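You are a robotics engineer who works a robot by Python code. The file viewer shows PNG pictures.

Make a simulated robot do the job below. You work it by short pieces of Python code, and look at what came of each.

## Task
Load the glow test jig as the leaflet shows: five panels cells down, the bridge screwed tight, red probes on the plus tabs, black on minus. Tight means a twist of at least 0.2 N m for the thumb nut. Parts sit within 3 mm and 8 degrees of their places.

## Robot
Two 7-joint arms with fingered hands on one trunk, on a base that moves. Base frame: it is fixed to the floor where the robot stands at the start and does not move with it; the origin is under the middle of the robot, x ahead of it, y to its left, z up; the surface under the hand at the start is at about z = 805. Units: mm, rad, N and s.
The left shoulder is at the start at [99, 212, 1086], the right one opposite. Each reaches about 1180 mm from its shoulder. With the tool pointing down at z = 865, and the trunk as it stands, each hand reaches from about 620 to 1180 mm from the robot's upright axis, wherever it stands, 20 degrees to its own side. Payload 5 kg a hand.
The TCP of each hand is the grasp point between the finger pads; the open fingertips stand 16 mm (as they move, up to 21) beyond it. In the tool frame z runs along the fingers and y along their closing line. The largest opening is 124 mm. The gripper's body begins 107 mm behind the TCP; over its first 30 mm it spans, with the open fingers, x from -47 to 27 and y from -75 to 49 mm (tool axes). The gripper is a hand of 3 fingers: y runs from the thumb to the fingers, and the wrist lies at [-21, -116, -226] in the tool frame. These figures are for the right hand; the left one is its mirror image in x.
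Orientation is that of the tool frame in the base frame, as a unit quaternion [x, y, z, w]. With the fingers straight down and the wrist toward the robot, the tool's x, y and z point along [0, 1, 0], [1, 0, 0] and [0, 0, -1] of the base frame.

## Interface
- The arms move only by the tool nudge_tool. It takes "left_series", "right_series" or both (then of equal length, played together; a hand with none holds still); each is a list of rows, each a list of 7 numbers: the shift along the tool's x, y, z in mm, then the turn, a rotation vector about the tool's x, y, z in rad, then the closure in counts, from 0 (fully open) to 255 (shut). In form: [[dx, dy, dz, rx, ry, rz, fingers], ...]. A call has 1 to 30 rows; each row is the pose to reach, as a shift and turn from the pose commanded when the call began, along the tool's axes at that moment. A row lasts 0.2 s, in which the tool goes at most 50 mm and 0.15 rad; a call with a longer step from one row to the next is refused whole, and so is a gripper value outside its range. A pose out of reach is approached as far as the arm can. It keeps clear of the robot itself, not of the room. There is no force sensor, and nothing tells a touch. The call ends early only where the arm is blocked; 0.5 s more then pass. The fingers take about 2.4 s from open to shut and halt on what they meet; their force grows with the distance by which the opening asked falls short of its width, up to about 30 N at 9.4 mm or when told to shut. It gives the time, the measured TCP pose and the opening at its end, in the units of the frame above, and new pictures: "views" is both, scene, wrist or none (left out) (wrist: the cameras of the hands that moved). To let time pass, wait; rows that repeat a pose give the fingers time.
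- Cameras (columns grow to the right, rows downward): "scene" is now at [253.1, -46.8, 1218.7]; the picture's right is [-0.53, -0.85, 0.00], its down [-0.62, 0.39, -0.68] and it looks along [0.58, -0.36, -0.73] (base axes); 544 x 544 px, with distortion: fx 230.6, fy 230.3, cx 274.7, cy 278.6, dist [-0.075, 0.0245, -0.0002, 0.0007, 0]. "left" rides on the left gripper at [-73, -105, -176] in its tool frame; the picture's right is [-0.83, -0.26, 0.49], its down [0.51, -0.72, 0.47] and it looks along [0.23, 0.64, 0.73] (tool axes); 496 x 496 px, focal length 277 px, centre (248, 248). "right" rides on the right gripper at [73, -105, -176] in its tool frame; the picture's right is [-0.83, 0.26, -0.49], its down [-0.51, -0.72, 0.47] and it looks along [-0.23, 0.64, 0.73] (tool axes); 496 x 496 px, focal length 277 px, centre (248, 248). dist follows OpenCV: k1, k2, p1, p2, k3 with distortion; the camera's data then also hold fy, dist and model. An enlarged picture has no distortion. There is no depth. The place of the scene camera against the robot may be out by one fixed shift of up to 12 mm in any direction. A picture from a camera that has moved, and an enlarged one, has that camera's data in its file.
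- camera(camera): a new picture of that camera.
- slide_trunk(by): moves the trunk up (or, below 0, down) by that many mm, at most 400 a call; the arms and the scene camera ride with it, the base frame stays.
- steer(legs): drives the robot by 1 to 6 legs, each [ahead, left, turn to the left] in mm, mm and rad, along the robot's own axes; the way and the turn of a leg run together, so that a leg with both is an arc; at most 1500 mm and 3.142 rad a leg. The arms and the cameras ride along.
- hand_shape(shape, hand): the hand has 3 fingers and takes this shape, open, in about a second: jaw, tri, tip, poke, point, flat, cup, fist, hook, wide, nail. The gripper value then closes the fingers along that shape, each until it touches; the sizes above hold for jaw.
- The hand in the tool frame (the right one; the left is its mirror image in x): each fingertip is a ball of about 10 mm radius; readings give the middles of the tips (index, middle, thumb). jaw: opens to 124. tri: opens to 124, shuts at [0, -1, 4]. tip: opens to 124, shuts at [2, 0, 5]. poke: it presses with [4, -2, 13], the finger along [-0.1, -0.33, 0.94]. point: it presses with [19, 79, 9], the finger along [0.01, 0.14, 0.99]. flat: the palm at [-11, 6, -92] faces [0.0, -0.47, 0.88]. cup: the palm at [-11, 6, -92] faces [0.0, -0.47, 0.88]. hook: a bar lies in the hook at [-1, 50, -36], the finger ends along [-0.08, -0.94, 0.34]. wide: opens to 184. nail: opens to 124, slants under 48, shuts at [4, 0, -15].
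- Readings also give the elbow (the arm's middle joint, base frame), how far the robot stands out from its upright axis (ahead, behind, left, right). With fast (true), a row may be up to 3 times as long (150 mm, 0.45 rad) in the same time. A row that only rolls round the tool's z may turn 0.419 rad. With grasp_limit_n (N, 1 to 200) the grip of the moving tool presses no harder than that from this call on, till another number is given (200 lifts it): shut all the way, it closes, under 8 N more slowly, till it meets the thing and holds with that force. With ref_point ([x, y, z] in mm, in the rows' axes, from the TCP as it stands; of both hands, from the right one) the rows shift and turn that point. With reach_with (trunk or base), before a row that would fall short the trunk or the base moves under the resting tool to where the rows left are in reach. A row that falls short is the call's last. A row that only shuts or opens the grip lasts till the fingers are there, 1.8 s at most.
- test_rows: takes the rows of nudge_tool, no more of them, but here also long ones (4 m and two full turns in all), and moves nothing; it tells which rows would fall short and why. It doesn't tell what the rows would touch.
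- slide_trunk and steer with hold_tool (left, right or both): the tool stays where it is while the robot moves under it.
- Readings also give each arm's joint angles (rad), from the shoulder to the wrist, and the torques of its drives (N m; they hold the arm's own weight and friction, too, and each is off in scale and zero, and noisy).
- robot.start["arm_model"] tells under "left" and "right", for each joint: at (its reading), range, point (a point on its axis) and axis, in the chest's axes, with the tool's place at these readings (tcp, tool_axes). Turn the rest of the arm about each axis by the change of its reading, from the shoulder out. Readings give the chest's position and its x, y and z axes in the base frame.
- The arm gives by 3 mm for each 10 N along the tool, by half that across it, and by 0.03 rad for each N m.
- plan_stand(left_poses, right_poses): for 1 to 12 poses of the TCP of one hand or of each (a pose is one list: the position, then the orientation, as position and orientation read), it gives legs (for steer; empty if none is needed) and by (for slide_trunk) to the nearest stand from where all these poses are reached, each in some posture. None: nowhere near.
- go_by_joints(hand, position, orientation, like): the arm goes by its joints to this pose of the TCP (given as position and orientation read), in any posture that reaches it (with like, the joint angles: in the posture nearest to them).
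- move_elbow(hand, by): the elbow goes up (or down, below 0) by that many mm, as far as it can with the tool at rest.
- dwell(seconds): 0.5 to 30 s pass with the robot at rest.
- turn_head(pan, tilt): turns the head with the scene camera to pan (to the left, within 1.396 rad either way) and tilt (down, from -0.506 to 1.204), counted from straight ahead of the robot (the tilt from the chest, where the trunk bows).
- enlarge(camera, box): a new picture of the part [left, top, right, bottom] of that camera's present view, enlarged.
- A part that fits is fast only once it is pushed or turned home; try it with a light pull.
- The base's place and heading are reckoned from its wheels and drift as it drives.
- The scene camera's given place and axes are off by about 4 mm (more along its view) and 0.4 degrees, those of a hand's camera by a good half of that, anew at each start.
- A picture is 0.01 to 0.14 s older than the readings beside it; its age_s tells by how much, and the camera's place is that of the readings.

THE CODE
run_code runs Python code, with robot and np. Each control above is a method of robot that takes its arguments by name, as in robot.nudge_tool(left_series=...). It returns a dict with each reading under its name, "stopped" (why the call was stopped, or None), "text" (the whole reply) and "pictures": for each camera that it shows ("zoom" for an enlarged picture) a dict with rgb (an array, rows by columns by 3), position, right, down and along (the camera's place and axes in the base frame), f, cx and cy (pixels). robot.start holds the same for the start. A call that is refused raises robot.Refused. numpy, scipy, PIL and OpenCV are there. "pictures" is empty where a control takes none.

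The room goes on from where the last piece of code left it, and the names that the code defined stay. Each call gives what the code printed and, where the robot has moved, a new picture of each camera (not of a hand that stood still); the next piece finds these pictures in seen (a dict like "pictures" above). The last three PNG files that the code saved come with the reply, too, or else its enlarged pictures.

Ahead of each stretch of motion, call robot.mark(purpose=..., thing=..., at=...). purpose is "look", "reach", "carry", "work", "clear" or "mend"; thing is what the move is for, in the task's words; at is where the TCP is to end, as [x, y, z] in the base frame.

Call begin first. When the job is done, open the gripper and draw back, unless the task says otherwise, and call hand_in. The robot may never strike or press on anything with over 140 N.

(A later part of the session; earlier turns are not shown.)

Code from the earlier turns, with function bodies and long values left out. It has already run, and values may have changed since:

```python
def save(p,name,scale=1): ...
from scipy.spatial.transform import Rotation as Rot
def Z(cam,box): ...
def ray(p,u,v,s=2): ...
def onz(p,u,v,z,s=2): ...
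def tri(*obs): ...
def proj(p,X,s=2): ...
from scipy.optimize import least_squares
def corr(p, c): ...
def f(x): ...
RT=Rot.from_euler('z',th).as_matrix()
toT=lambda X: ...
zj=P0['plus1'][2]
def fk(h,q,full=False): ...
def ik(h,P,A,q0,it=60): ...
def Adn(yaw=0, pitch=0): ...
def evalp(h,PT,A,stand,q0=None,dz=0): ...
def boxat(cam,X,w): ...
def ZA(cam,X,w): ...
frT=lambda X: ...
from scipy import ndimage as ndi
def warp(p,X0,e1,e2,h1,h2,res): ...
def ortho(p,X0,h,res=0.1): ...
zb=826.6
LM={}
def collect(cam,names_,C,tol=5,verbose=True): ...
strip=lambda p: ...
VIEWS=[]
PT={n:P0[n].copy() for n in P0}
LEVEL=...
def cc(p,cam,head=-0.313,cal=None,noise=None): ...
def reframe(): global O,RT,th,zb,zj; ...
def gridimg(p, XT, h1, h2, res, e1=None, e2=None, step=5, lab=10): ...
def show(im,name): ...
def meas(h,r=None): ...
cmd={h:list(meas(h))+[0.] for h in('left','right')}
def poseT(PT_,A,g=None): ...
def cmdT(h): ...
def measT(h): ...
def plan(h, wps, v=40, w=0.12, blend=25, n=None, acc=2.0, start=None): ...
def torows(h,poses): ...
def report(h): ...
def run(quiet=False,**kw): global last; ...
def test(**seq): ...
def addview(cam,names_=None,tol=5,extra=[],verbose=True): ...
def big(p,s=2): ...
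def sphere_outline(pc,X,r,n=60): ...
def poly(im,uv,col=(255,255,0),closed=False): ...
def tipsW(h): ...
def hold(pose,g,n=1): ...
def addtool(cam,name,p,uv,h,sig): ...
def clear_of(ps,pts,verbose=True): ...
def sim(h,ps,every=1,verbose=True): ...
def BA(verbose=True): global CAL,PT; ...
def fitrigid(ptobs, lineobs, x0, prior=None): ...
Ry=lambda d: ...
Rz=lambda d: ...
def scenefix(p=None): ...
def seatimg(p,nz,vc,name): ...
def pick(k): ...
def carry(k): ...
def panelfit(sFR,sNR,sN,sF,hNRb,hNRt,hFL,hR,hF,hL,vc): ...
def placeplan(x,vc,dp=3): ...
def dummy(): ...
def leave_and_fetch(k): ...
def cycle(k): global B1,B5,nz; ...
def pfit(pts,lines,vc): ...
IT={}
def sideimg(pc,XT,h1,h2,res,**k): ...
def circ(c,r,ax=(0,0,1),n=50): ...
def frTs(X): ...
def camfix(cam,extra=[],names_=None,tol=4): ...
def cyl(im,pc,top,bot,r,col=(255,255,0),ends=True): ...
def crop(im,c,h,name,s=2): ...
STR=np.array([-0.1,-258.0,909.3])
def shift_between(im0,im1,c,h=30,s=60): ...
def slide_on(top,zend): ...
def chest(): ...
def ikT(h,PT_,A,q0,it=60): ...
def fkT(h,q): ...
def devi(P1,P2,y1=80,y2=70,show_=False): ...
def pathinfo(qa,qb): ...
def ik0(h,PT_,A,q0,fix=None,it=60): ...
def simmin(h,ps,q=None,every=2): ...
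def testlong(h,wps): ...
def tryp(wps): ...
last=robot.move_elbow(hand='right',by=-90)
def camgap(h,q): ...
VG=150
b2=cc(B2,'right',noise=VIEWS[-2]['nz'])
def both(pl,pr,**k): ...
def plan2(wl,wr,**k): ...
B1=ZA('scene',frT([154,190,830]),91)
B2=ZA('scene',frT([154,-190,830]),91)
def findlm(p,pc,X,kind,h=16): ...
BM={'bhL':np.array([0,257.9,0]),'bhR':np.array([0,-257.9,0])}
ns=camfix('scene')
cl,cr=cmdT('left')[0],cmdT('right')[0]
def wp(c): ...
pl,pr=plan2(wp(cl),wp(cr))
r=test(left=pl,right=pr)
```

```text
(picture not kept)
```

```python
def detect(cam,targets,tol=5,nz=None):
    p0=robot.camera(camera=cam)['pictures'][cam];N=p0['rgb'].shape[0];w=91 if cam=='scene' else 83;out=[];pc0=cc(p0,cam,noise=nz)
    for n,(X,kind) in targets.items():
        if (X-pc0['position'])@pc0['along']<50: continue
        c=proj(pc0,X,1)
        if c.min()<6 or c.max()>N-6: continue
        l=int(np.clip(round(c[0]-w/2),0,N-w));t=int(np.clip(round(c[1]-w/2),0,N-w))
        p=Z(cam,[l,t,l+w,t+w]);r=findlm(p,cc(p,cam,noise=nz),X,kind,h=24 if kind=='sq' else 12+tol)
        if r is None or np.linalg.norm(r[1]-X)>tol: continue
        out.append((n,strip(p),r[0],0.0003 if kind!='h' else 0.0004))
    return out
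SN=np.array([.5,.5,.5,.0012,.0012,.0012])
def bridgefit(x0,cams=('scene','left','right')):
    x0=np.array(x0,float);W=lambda x,m:frT(x[:3]+Rot.from_rotvec(x[3:6]).apply(m))
    tg=dict(LM);tg.update({n:(W(x0,m),'bh' if n[:2]=='bh' else 'h') for n,m in BM.items()})
    D={c:detect(c,tg) for c in cams};print({c:[o[0] for o in D[c]] for c in cams})
    def f(x):
        r=[]
        for k,c in enumerate(cams):
            nz=x[6+6*k:12+6*k];r+=list(nz/SN/(0.5 if c=='scene' else 1.5))
            if not D[c]: continue
            q=cc(D[c][0][1],c,noise=nz)
            for n,pp,uv,sg in D[c]:
                X=(W(x,BM[n]) if n in BM else PT[n])-q['position'];z=X@q['along']
                r+=[(X@q['right']/z-(uv[0]/2-pp['cx'])/pp['f'])/sg,(X@q['down']/z-(uv[1]/2-pp['cy'])/pp['f'])/sg]
        r.append(x[4]/0.05);return np.array(r)
    s=least_squares(f,np.r_[x0,np.zeros(6*len(cams))],x_scale=[1,1,1,.002,.002,.002]*(len(cams)+1),loss='soft_l1');x=s.x
    print('pose',x[:3],np.degrees(x[3:6]),'max res',np.abs(s.fun).max().round(1),'sd',np.sqrt(np.diag(np.linalg.inv(s.jac.T@s.jac)))[:3])
    E={n:toT(W(x,BM[n]-[0,0,12])) for n in('bhL','bhR')};print('hole bottoms',E)
    return x,E
xb,E=bridgefit([0,0,926.5,0,0,0])
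B1=ZA('scene',frT([0,258,905]),91);B2=ZA('scene',frT([0,-258,905]),91)
im=np.hstack([big(B1)[244:844,244:844],big(B2)[244:844,244:844]]);show(im,'a.png')
```

```text
{'scene': ['plus1', 'plus2', 'plus3', 'plus4', 'sq', 'bar1', 'bar2', 'bar3', 'bar4', 'bar5', 'bhL', 'bhR', 'r1', 'r2', 'r3', 'r4', 'r5'], 'left': ['bar1', 'bar2', 'bar3', 'bhL', 'b2', 'r2', 'b3', 'r3'], 'right': ['sq', 'bar3', 'bar4', 'bar5', 'bhR', 'b3', 'r3', 'b4', 'r4']}
pose [ -0.71  -0.19 927.85] [-0.05 -0.06 -0.08] max res 4.3 sd [0.1  0.06 0.09]
hole bottoms {'bhL': array([ -0.34, 257.7 , 915.61]), 'bhR': array([  -1.05, -258.1 ,  916.09])}
at 135 s; pictures: a.png
```

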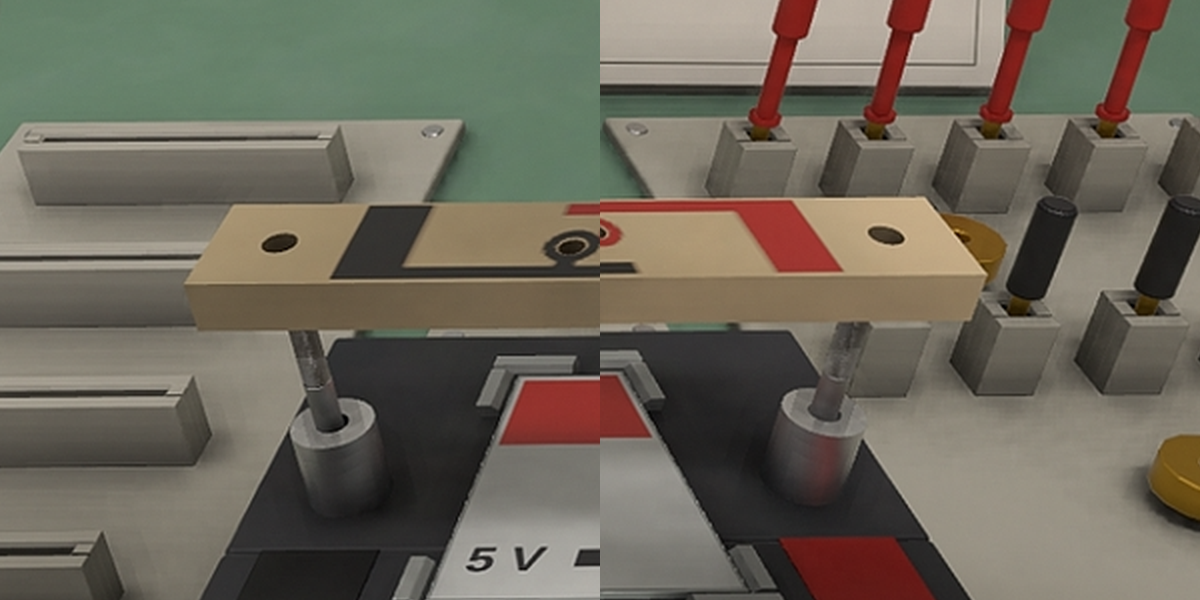

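```python
cl,cr=cmdT('left')[0],cmdT('right')[0]
dl=np.array([0.3,0.2,0]);dr=np.array([0.7,0.2,0])
pl,pr=plan2([poseT(cl+dl+[0,0,-4],Adn()),poseT(cl+dl+[0,0,-13],Adn())],[poseT(cr+dr+[0,0,-4.2],Adn()),poseT(cr+dr+[0,0,-13.2],Adn())],v=3.5,acc=1)
both(pl,pr)
xb,E=bridgefit([0,0,914.8,0,0,0])
B1=ZA('scene',frT([0,258,905]),91);B2=ZA('scene',frT([0,-258,905]),91)
im=np.hstack([big(B1)[244:844,244:844],big(B2)[244:844,244:844]]);show(im,'a.png')
```

```text
left at [  1.3  149.18 912.2 ] err [ 0.   -1.02  0.7 ] rot err mrad [ 3.23 -2.36 -3.71] gap 24.2 g 255 q [ 1.76  0.7  -0.91  2.08  0.81 -1.76  1.02]
right at [   1.42 -151.05  911.6 ] err [0.12 1.25 0.3 ] rot err mrad [ 4.41 -0.75 -2.09] gap 23.6 g 255 q [ 1.75  0.85 -0.88  2.09  0.89 -1.66  0.96]
{'scene': ['sq', 'bar1', 'bar2', 'bar3', 'bar4', 'bar5', 'bhL', 'bhR', 'r1', 'r2', 'r3', 'r4', 'r5'], 'left': ['bar1', 'bar2', 'bar3', 'bhL', 'b2', 'r2', 'b3', 'r3'], 'right': ['sq', 'bar3', 'bar4', 'bar5', 'bhR', 'b3', 'r3', 'b4', 'r4']}
pose [ -0.56   0.06 914.51] [-0.11  0.23 -0.17] max res 4.7 sd [0.08 0.05 0.09]
hole bottoms {'bhL': array([  0.14, 257.94, 902.01]), 'bhR': array([  -1.36, -257.86,  903.02])}
at 136 s; pictures: scene, right, left, a.png
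```

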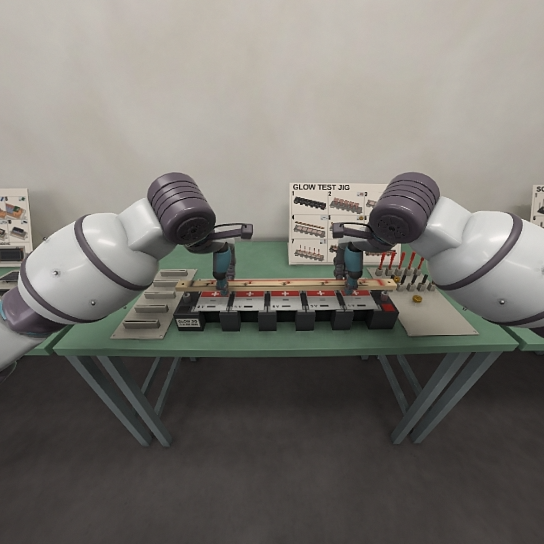

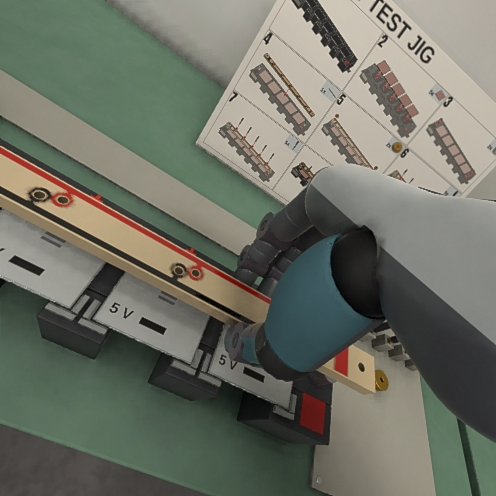

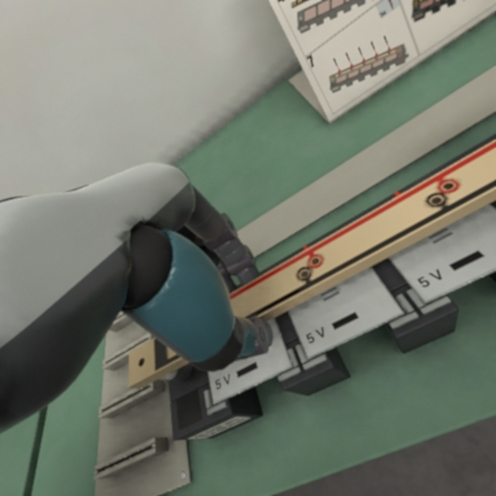

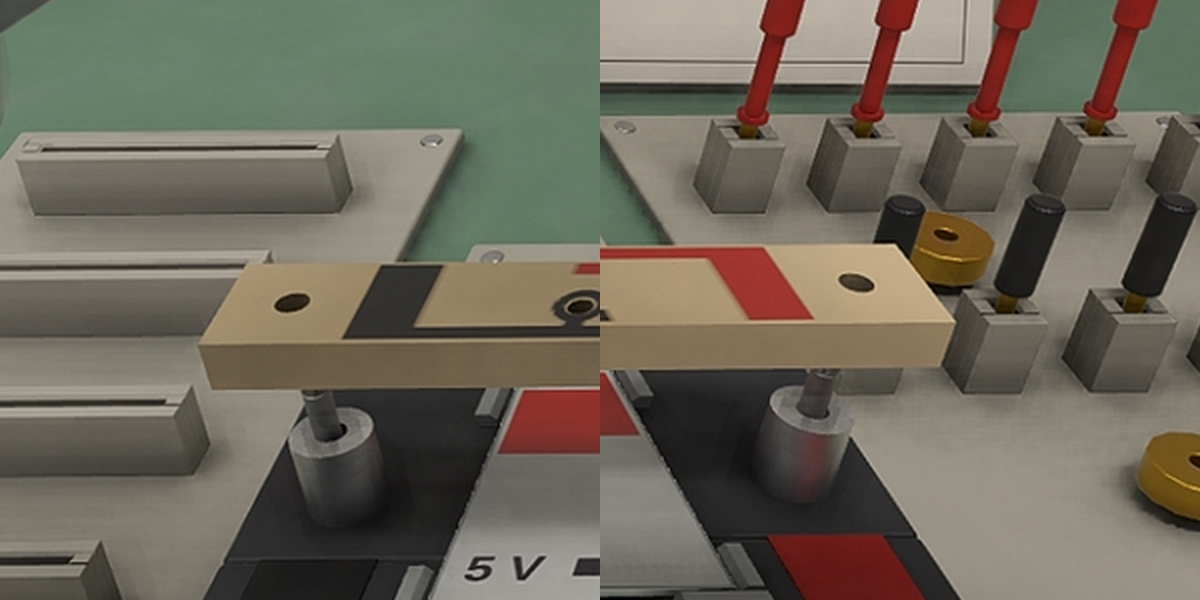

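```python
cl,cr=cmdT('left')[0],cmdT('right')[0]
pl,pr=plan2([poseT(cl+[0,0,-23.2],Adn())],[poseT(cr+[0.5,0,-23.9],Adn())],v=6,acc=1.5)
both(pl,pr)
xb,E=bridgefit([-0.3,0,891.4,0,0,0])
B1=ZA('scene',frT([0,258,895]),91);B2=ZA('scene',frT([0,-258,895]),91)
im=np.hstack([big(B1)[244:844,244:844],big(B2)[244:844,244:844]]);show(im,'a.png')
```

```text
left at [  1.25 148.01 889.3 ] err [-0.05 -2.19  1.  ] rot err mrad [ 3.23 -2.36 -3.71] gap 24.2 g 255 q [ 1.73  0.7  -0.92  2.08  0.78 -1.73  1.03]
right at [   0.24 -151.63  887.7 ] err [-1.56  0.67  0.3 ] rot err mrad [ 6.02 -1.93 -2.09] gap 23.6 g 255 q [ 1.72  0.86 -0.9   2.09  0.86 -1.62  0.96]
{'scene': ['sq', 'bar1', 'bar2', 'bar3', 'bar4', 'bar5', 'r1', 'r2', 'r3', 'r4', 'r5'], 'left': ['plus2', 'plus3', 'bar2', 'bar3', 'b2', 'r2', 'r3'], 'right': ['plus3', 'plus4', 'sq', 'bar3', 'bar4', 'b3', 'r3', 'b4', 'r4']}
pose [ -0.59  -0.22 891.41] [0.06 0.06 0.02] max res 3.4 sd [0.09 0.06 0.12]
hole bottoms {'bhL': array([ -0.67, 257.7 , 879.69]), 'bhR': array([  -0.53, -258.1 ,  879.13])}
at 138 s; pictures: scene, right, left, a.png
```

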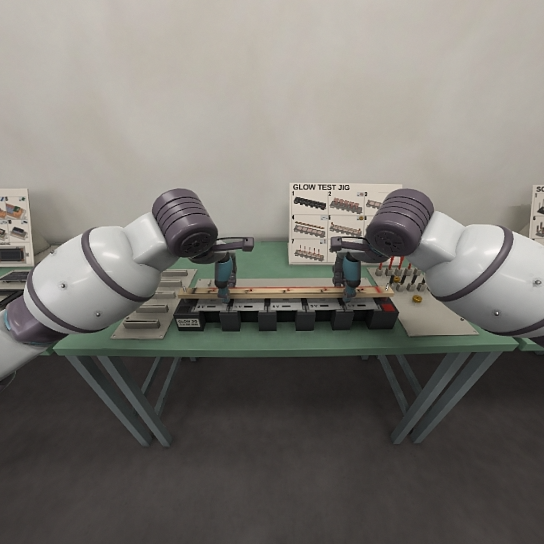

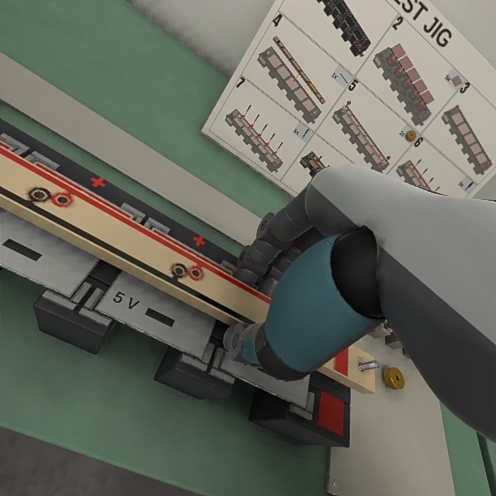

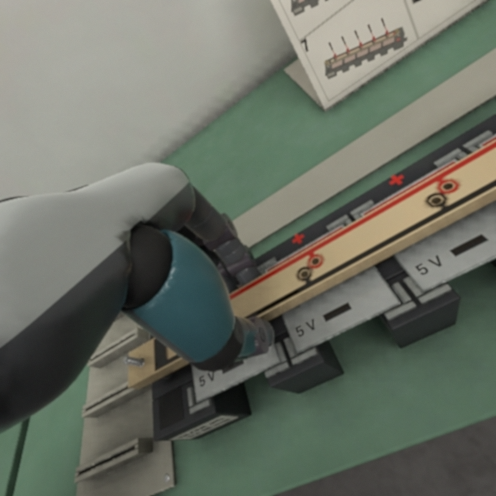

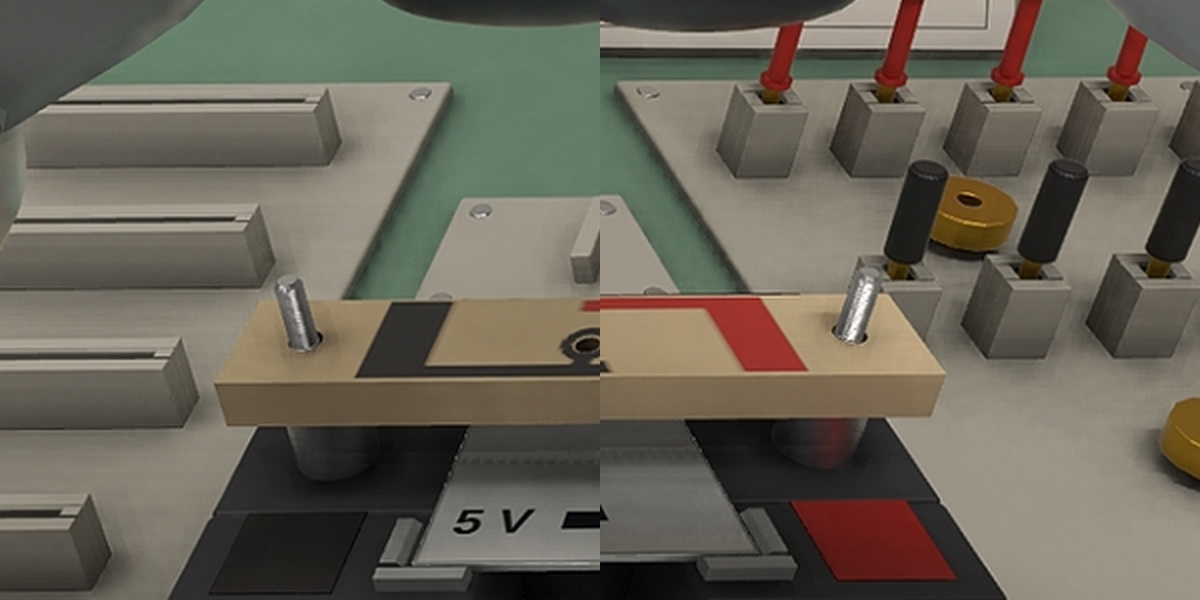

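```python
cl,cr=cmdT('left')[0],cmdT('right')[0]
robot.mark(purpose='clear',thing='bridge',at=list(frT(cr+[0,0,55])))
both(hold(cmd['left'],168,1),hold(cmd['right'],168,1),quiet=True)
nA=IT['nutA'];A=Adn(72);tg=nA-A@[0,1.1,0]
pr=plan('right',[poseT(cr+[0,0,52],Adn(),168)+(22,),poseT([20,-290,955],Adn(40),168),poseT([tg[0]-5,tg[1]+5,915],Adn(70),170),poseT([tg[0],tg[1],862],A,172)+(22,)],v=40)
pl=plan('left',[poseT(cl+[0,0,52],Adn(),168)+(22,),poseT([20,250,965],Adn(0),168),poseT([80,430,975],Adn(0),168)],v=40,n=len(pr))
print(len(pr));r=test(left=pl,right=pr)
if 'every row' in r['text']:
    robot.mark(purpose='reach',thing='first thumb nut',at=list(frT([tg[0],tg[1],818.5])))
    both(pl,pr);print(toT(last['right_elbow']),camgap('right',np.array(last['right_joint angles'])),last['right_fingertips'])
    B1=ZA('scene',frT([54,-398,840]),91);B2=ZA('right',frT([54,-398,830]),140);save(B1,'a.png',2);save(B2,'b.png',2)
```

```text
17
every row is in reach
left fingertips at the last pose, as now bent (base frame): [[818.0, 39.0, 970.0], [824.0, 62.0, 970.0], [760.0, 66.0, 971.0]]
right fingertips at the last pose, as now bent (base frame): [[524.0, -693.0, 857.0], [543.0, -706.0, 857.0], [497.0, -751.0, 858.0]]
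left at [ 79.52 429.68 975.2 ] err [-0.48 -0.32  0.2 ] rot err mrad [ 3.23 -2.36 -3.71] gap 40.9 g 168 q [ 1.77  1.02 -0.71  1.75  1.06 -1.52  0.51]
right at [  52.81 -398.6   862.5 ] err [-1.24  0.51  0.5 ] rot err mrad [ 2.   -0.01  1.36] gap 39.3 g 172 q [ 1.67  0.99 -0.72  1.38  1.76 -1.54 -0.98]
[-386.27 -565.53  962.4 ] (89, 60) [[12.5, 29.2, 5.1], [-11.8, 29.6, 4.9], [-0.6, -32.3, 3.3]]
at 143 s; pictures: scene, right, left, a.png, b.png
```

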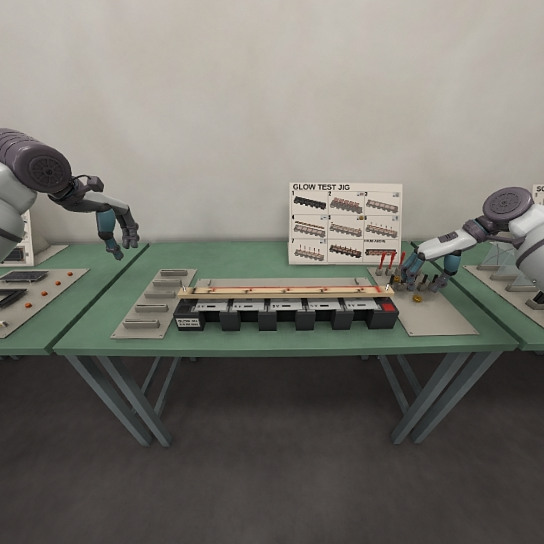

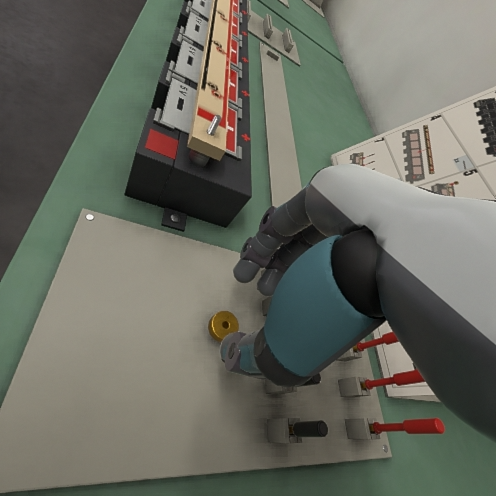

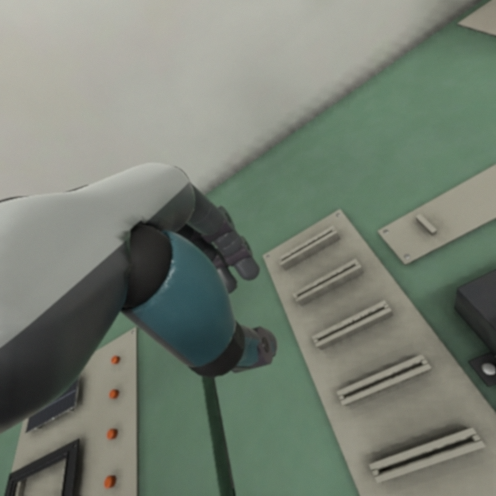

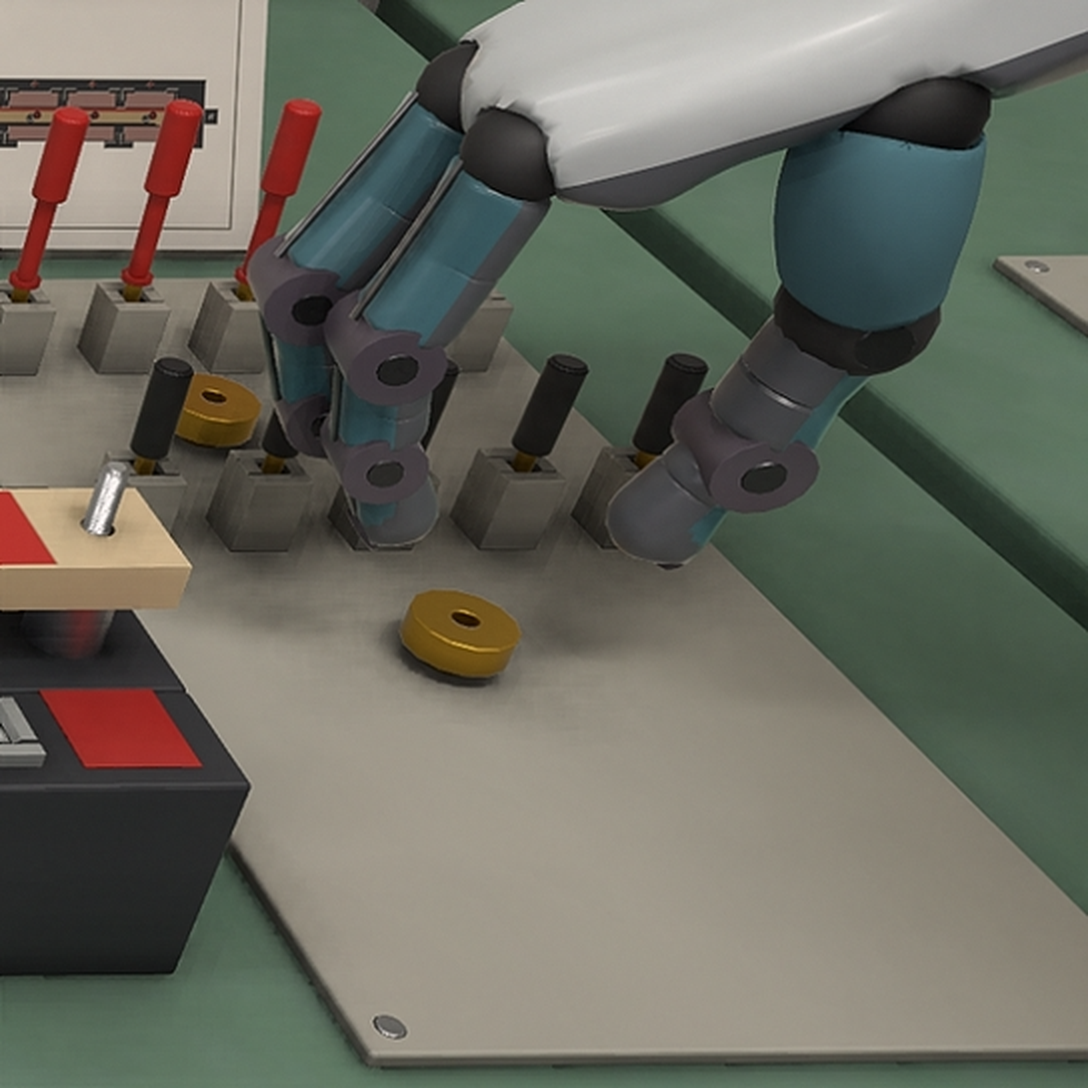

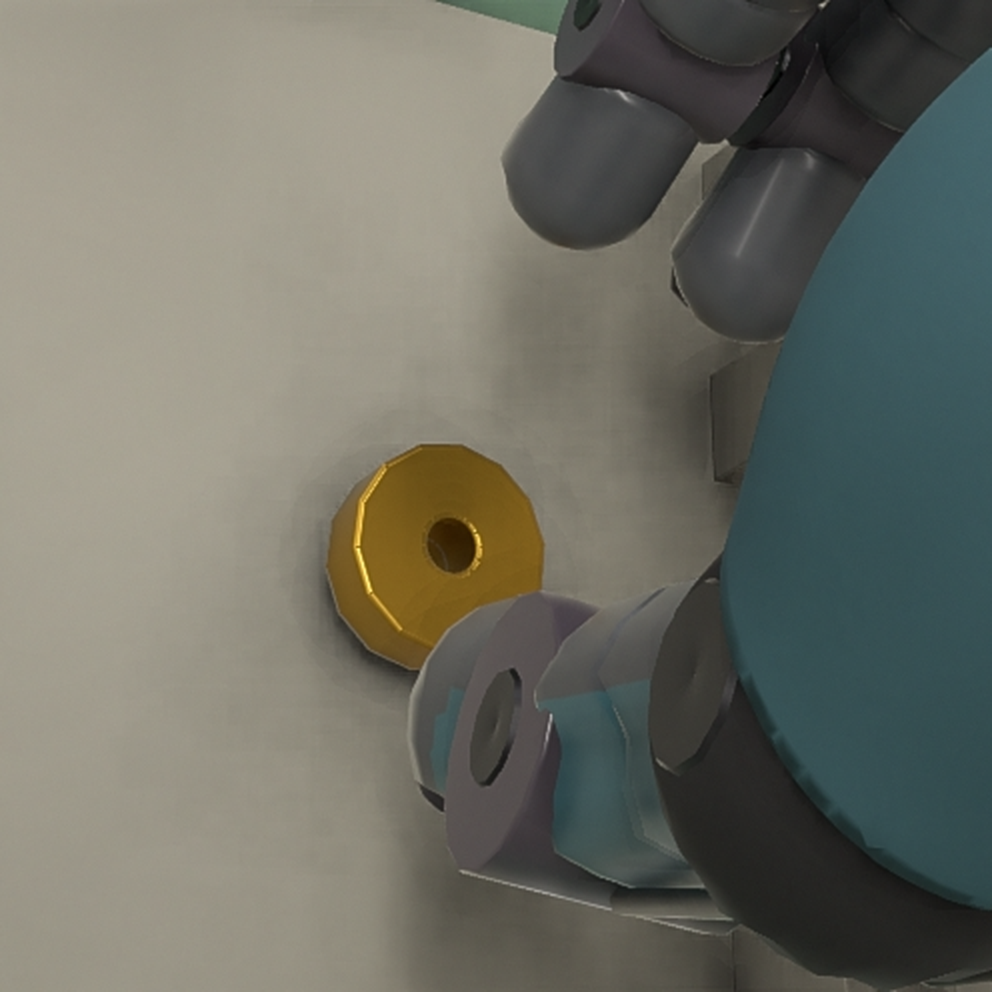

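```python
ns=camfix('scene');nr=camfix('right');b1=cc(B1,'scene',noise=ns);b2=cc(B2,'right',noise=nr)
X,e=tri((b1,465,619),(b2,452,545));nA=toT(X);print(nA,e,toT(onz(cc(B2,'right'),452,545,817.7)))
def truetcp(h,nz):
    # TCP by the hand camera's fix on the landmarks, bench axes
    p=robot.camera(camera=h)['pictures'][h];q0=cc(p,h);q1=cc(p,h,noise=nz)
    B0=np.stack([q0['right'],q0['down'],q0['along']],1);B1_=np.stack([q1['right'],q1['down'],q1['along']],1)
    P,A=meas(h);return toT(q1['position']+B1_@B0.T@(P-q0['position']))
tt=truetcp('right',nr);print('tcp',tt,cmdT('right')[0])
A=Adn(72);tg=nA-A@[0,1.1,0];tg[2]=818.6;tg=tg-(tt-cmdT('right')[0])
ps=plan('right',[poseT(tg,A,176)],v=18)
run(right=ps+hold(ps[-1],255,2),grasp_limit_n=14);print(last['right_fingertips'])
B1=ZA('scene',frT([54,-398,825]),91);B2=ZA('right',frT([54,-398,817]),110);save(B1,'a.png',2);save(B2,'b.png',2)
```

```text
scene 6 lm; nz [-0.03  0.11 -0.1  -0.41 -0.48  0.09] max res 0.9
right 9 lm; nz [ 2.23  0.43 -1.64 -0.37 -3.99 -0.3 ] max res 6.1
[  54.36 -398.13  817.51] [0.25 0.25] [  52.72 -397.52  817.7 ]
tcp [  53.48 -399.93  864.16] [  54.04 -399.11  862.  ]
right at [  52.83 -399.33  821.8 ] err [-1.75 -0.97  5.36] rot err mrad [-6.    0.02 -0.55] gap 18.0 g 255 q [ 1.61  0.99 -0.71  1.37  1.73 -1.5  -1.01]
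[[11.9, 15.9, 5.1], [-12.4, 16.3, 5.3], [0.6, -25.9, 4.0]]
at 145 s; pictures: scene, right, a.png, b.png
```

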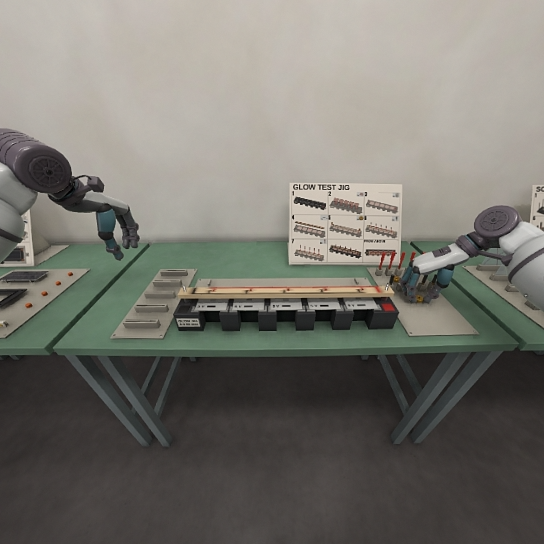

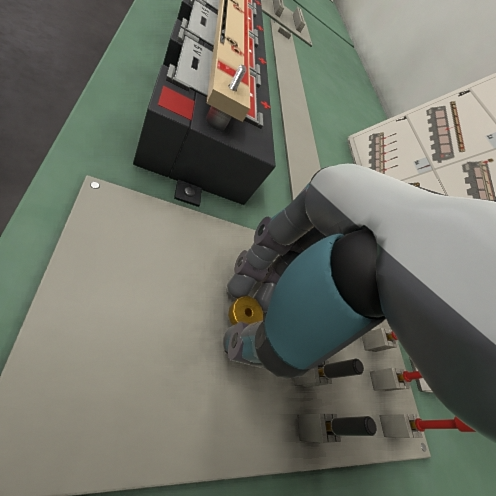

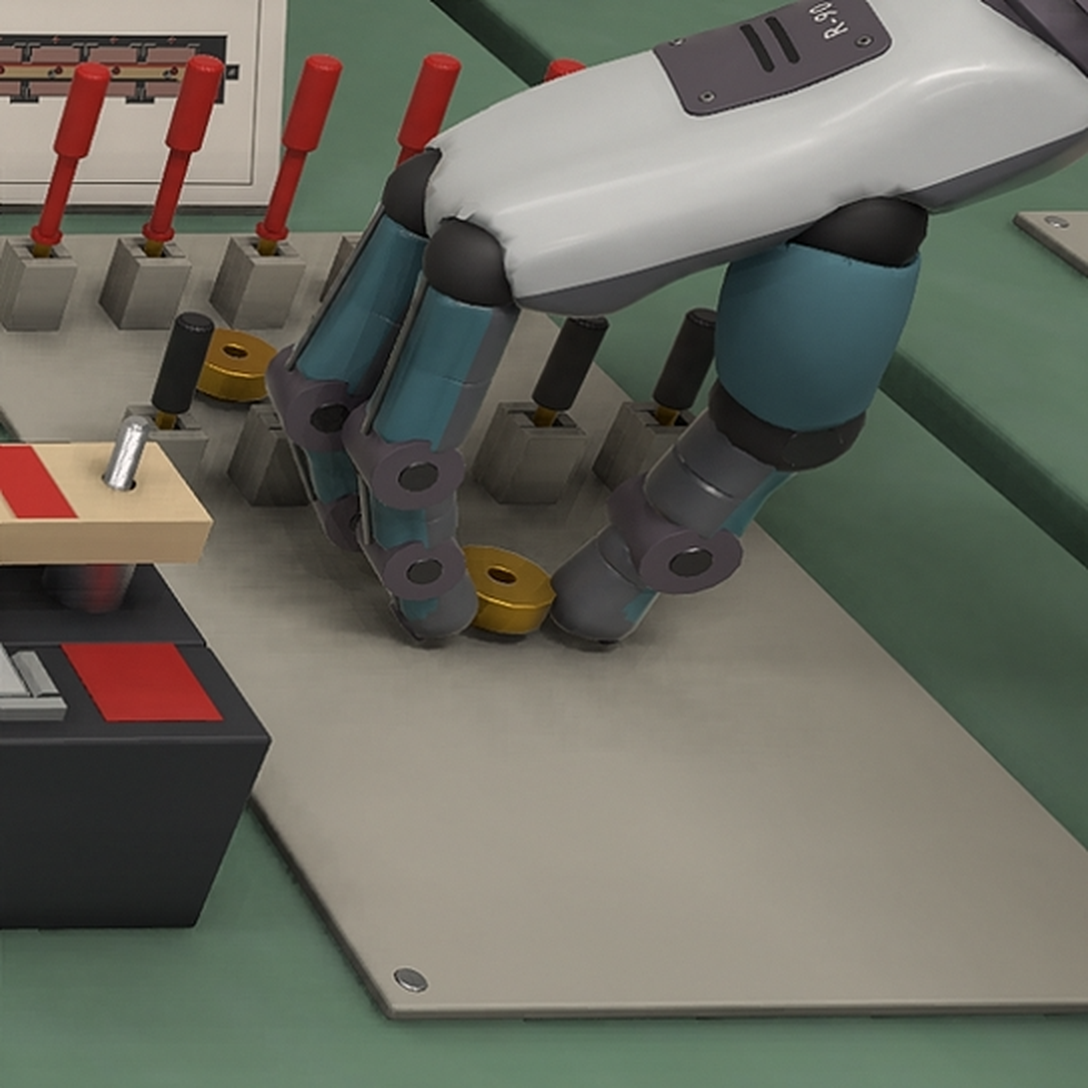

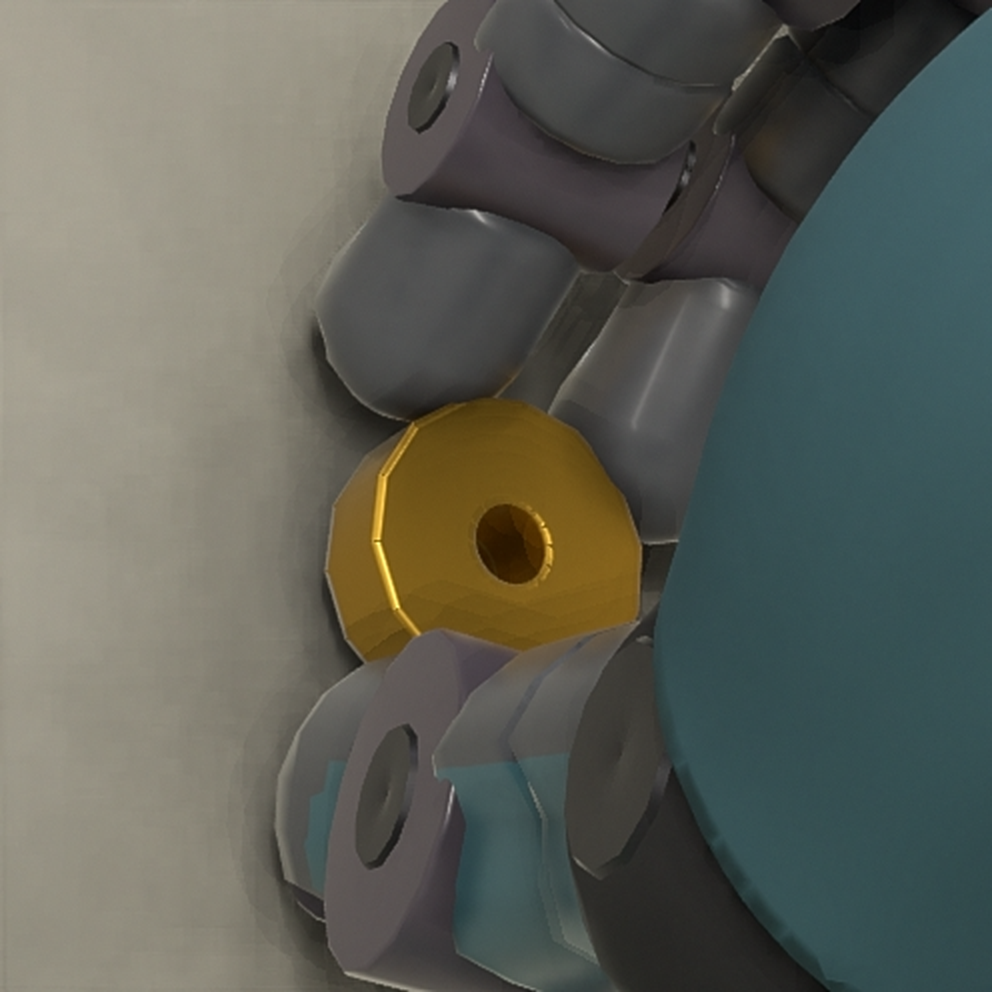

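```python
c0,Ac=cmdT('right')
ps=plan('right',[poseT([c0[0]-0.8,c0[1]-0.5,821.3],Ac)],n=2)
run(right=ps+hold(ps[-1],255,3),grasp_limit_n=14);print(last['right_fingertips'])
def resid(cam):
    D=detect(cam,LM)
    for n,pp,uv,sg in D:
        print(n,(onz(cc(pp,cam),uv[0],uv[1],PT[n][2])-PT[n])@RT,end='; ')
    print()
resid('right')
B1=ZA('scene',frT([54,-398,825]),91);B2=ZA('right',frT([54,-398,817]),110);save(B1,'a.png',2);save(B2,'b.png',2)
```

```text
right at [  53.98 -398.65  821.3 ] err [0.19 0.21 0.  ] rot err mrad [ 1.99 -2.01 -0.55] gap 14.2 g 255 q [ 1.61  0.99 -0.71  1.37  1.74 -1.49 -1.01]
[[12.0, 13.1, 4.9], [-11.4, 14.7, 3.5], [-0.1, -21.1, 3.9]]
plus2 [-1.63 -2.4   0.  ]; plus3 [-1.65 -1.74  0.  ]; plus4 [-1.69 -1.16  0.  ]; plus5 [-1.83 -0.92  0.  ]; sq [-1.67 -0.59  0.  ]; bar4 [-0.95 -2.4   0.  ]; bar5 [-1.16 -1.87  0.  ];
at 146 s; pictures: scene, a.png, b.png
```

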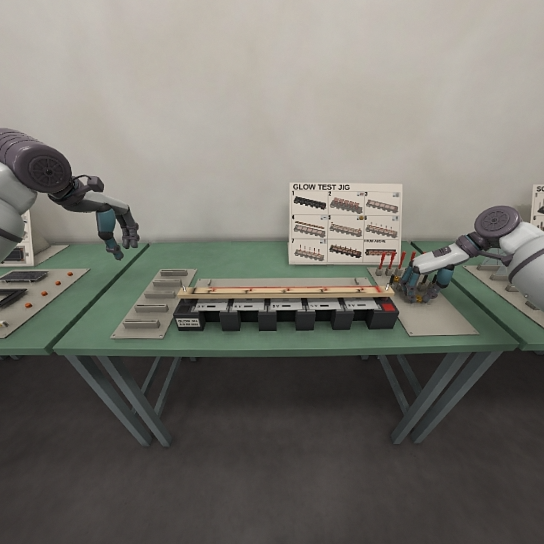

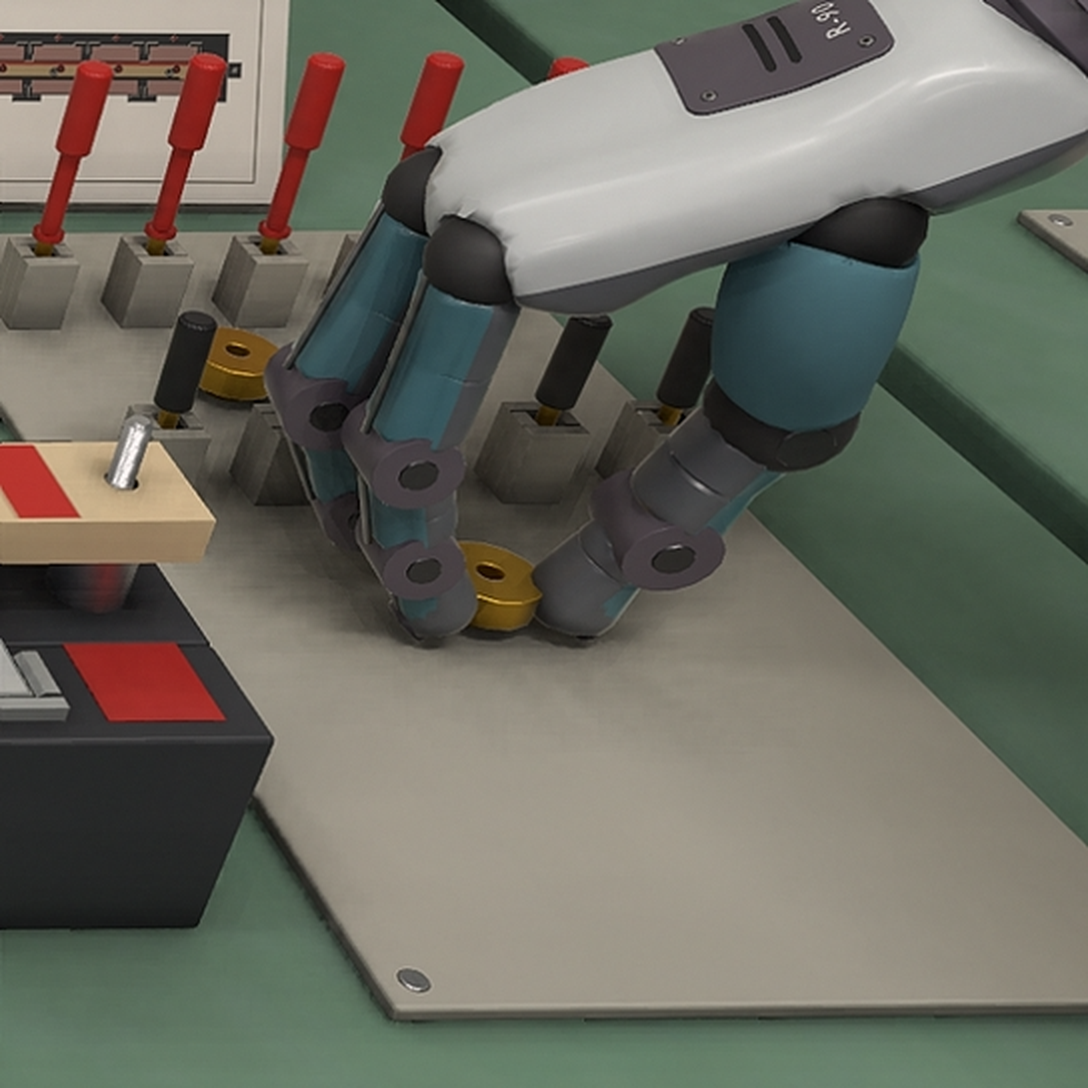

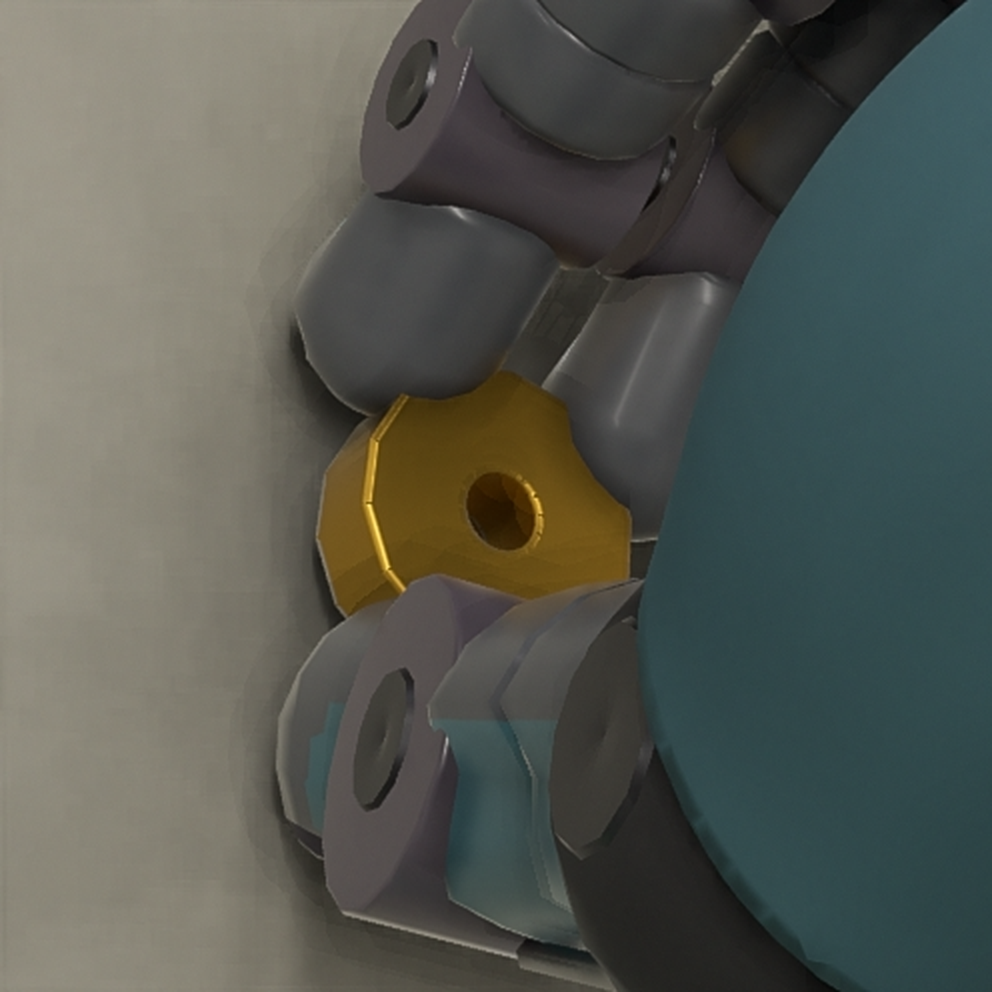

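```python
addview('right',verbose=False);BA();reframe();print([toT(PT[f'bar{i}']) for i in range(1,6)])
c0,Ac=cmdT('right');A=Adn(55)
ps=plan('right',[poseT(c0+[0,0,20],Ac)+(10,),poseT([45,-385,905],Adn(70))+(30,),poseT([15,-300,948],Adn(58)),poseT(STR-A@[0,1,0]+[0,0,35],A),poseT(STR-A@[0,1.0,0]+[0,0,23],A)+(10,)],v=35)
print(len(ps));r=test(right=ps)
if 'every row' in r['text']:
    robot.mark(purpose='carry',thing='first thumb nut',at=list(frT([0,-258,922])))
    run(right=ps);print(last['right_fingertips'],toT(last['right_elbow']))
    B1=ZA('scene',frT([0,-258,915]),91);B2=ZA('right',frT([0,-258,915]),110);save(B1,'a.png',2);save(B2,'b.png',2)
```

```text
chi2 112.6 worst (np.float64(3.0), 'fv', 1, 30)
scene [ 3.6   0.83 -2.41  2.8   2.29  6.46] sd [1.52 1.96 2.13 1.17 1.   0.68]
left [-1.81  2.75  0.15  1.06  0.03  1.52] sd [0.64 0.55 0.49 1.06 1.11 0.89]
right [-1.29 -0.67  5.89  0.1   1.05  3.19] sd [0.47 0.52 0.6  0.95 0.99 1.03]
shift [-1.72 -0.3   7.64] sd plus3 [0.4  0.5  0.51]
theta -17.643 O [ 584.91 -328.76    0.  ] zj 859.33 zb 825.98 pitch 94.98
[array([-26.16, 189.42, 861.48]), array([-25.89,  95.49, 861.48]), array([-25.91,   0.47, 861.48]), array([-25.74, -95.66, 861.46]), array([ -26.01, -190.72,  861.5 ])]
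12
every row is in reach
right fingertips at the last pose, as now bent (base frame): [[509.0, -557.0, 927.0], [524.0, -576.0, 928.0], [489.0, -587.0, 928.0]]
right at [  -0.61 -259.43  933.1 ] err [ 0.06 -0.61  0.8 ] rot err mrad [ 3.35 -4.56  1.34] gap 14.1 g 255 q [ 1.67  1.03 -0.71  1.82  1.59 -1.4  -0.3 ]
[[12.0, 13.1, 4.9], [-11.4, 14.7, 3.5], [-0.1, -21.1, 3.9]] [-395.17 -575.17  974.9 ]
at 149 s; pictures: scene, right, a.png, b.png
```

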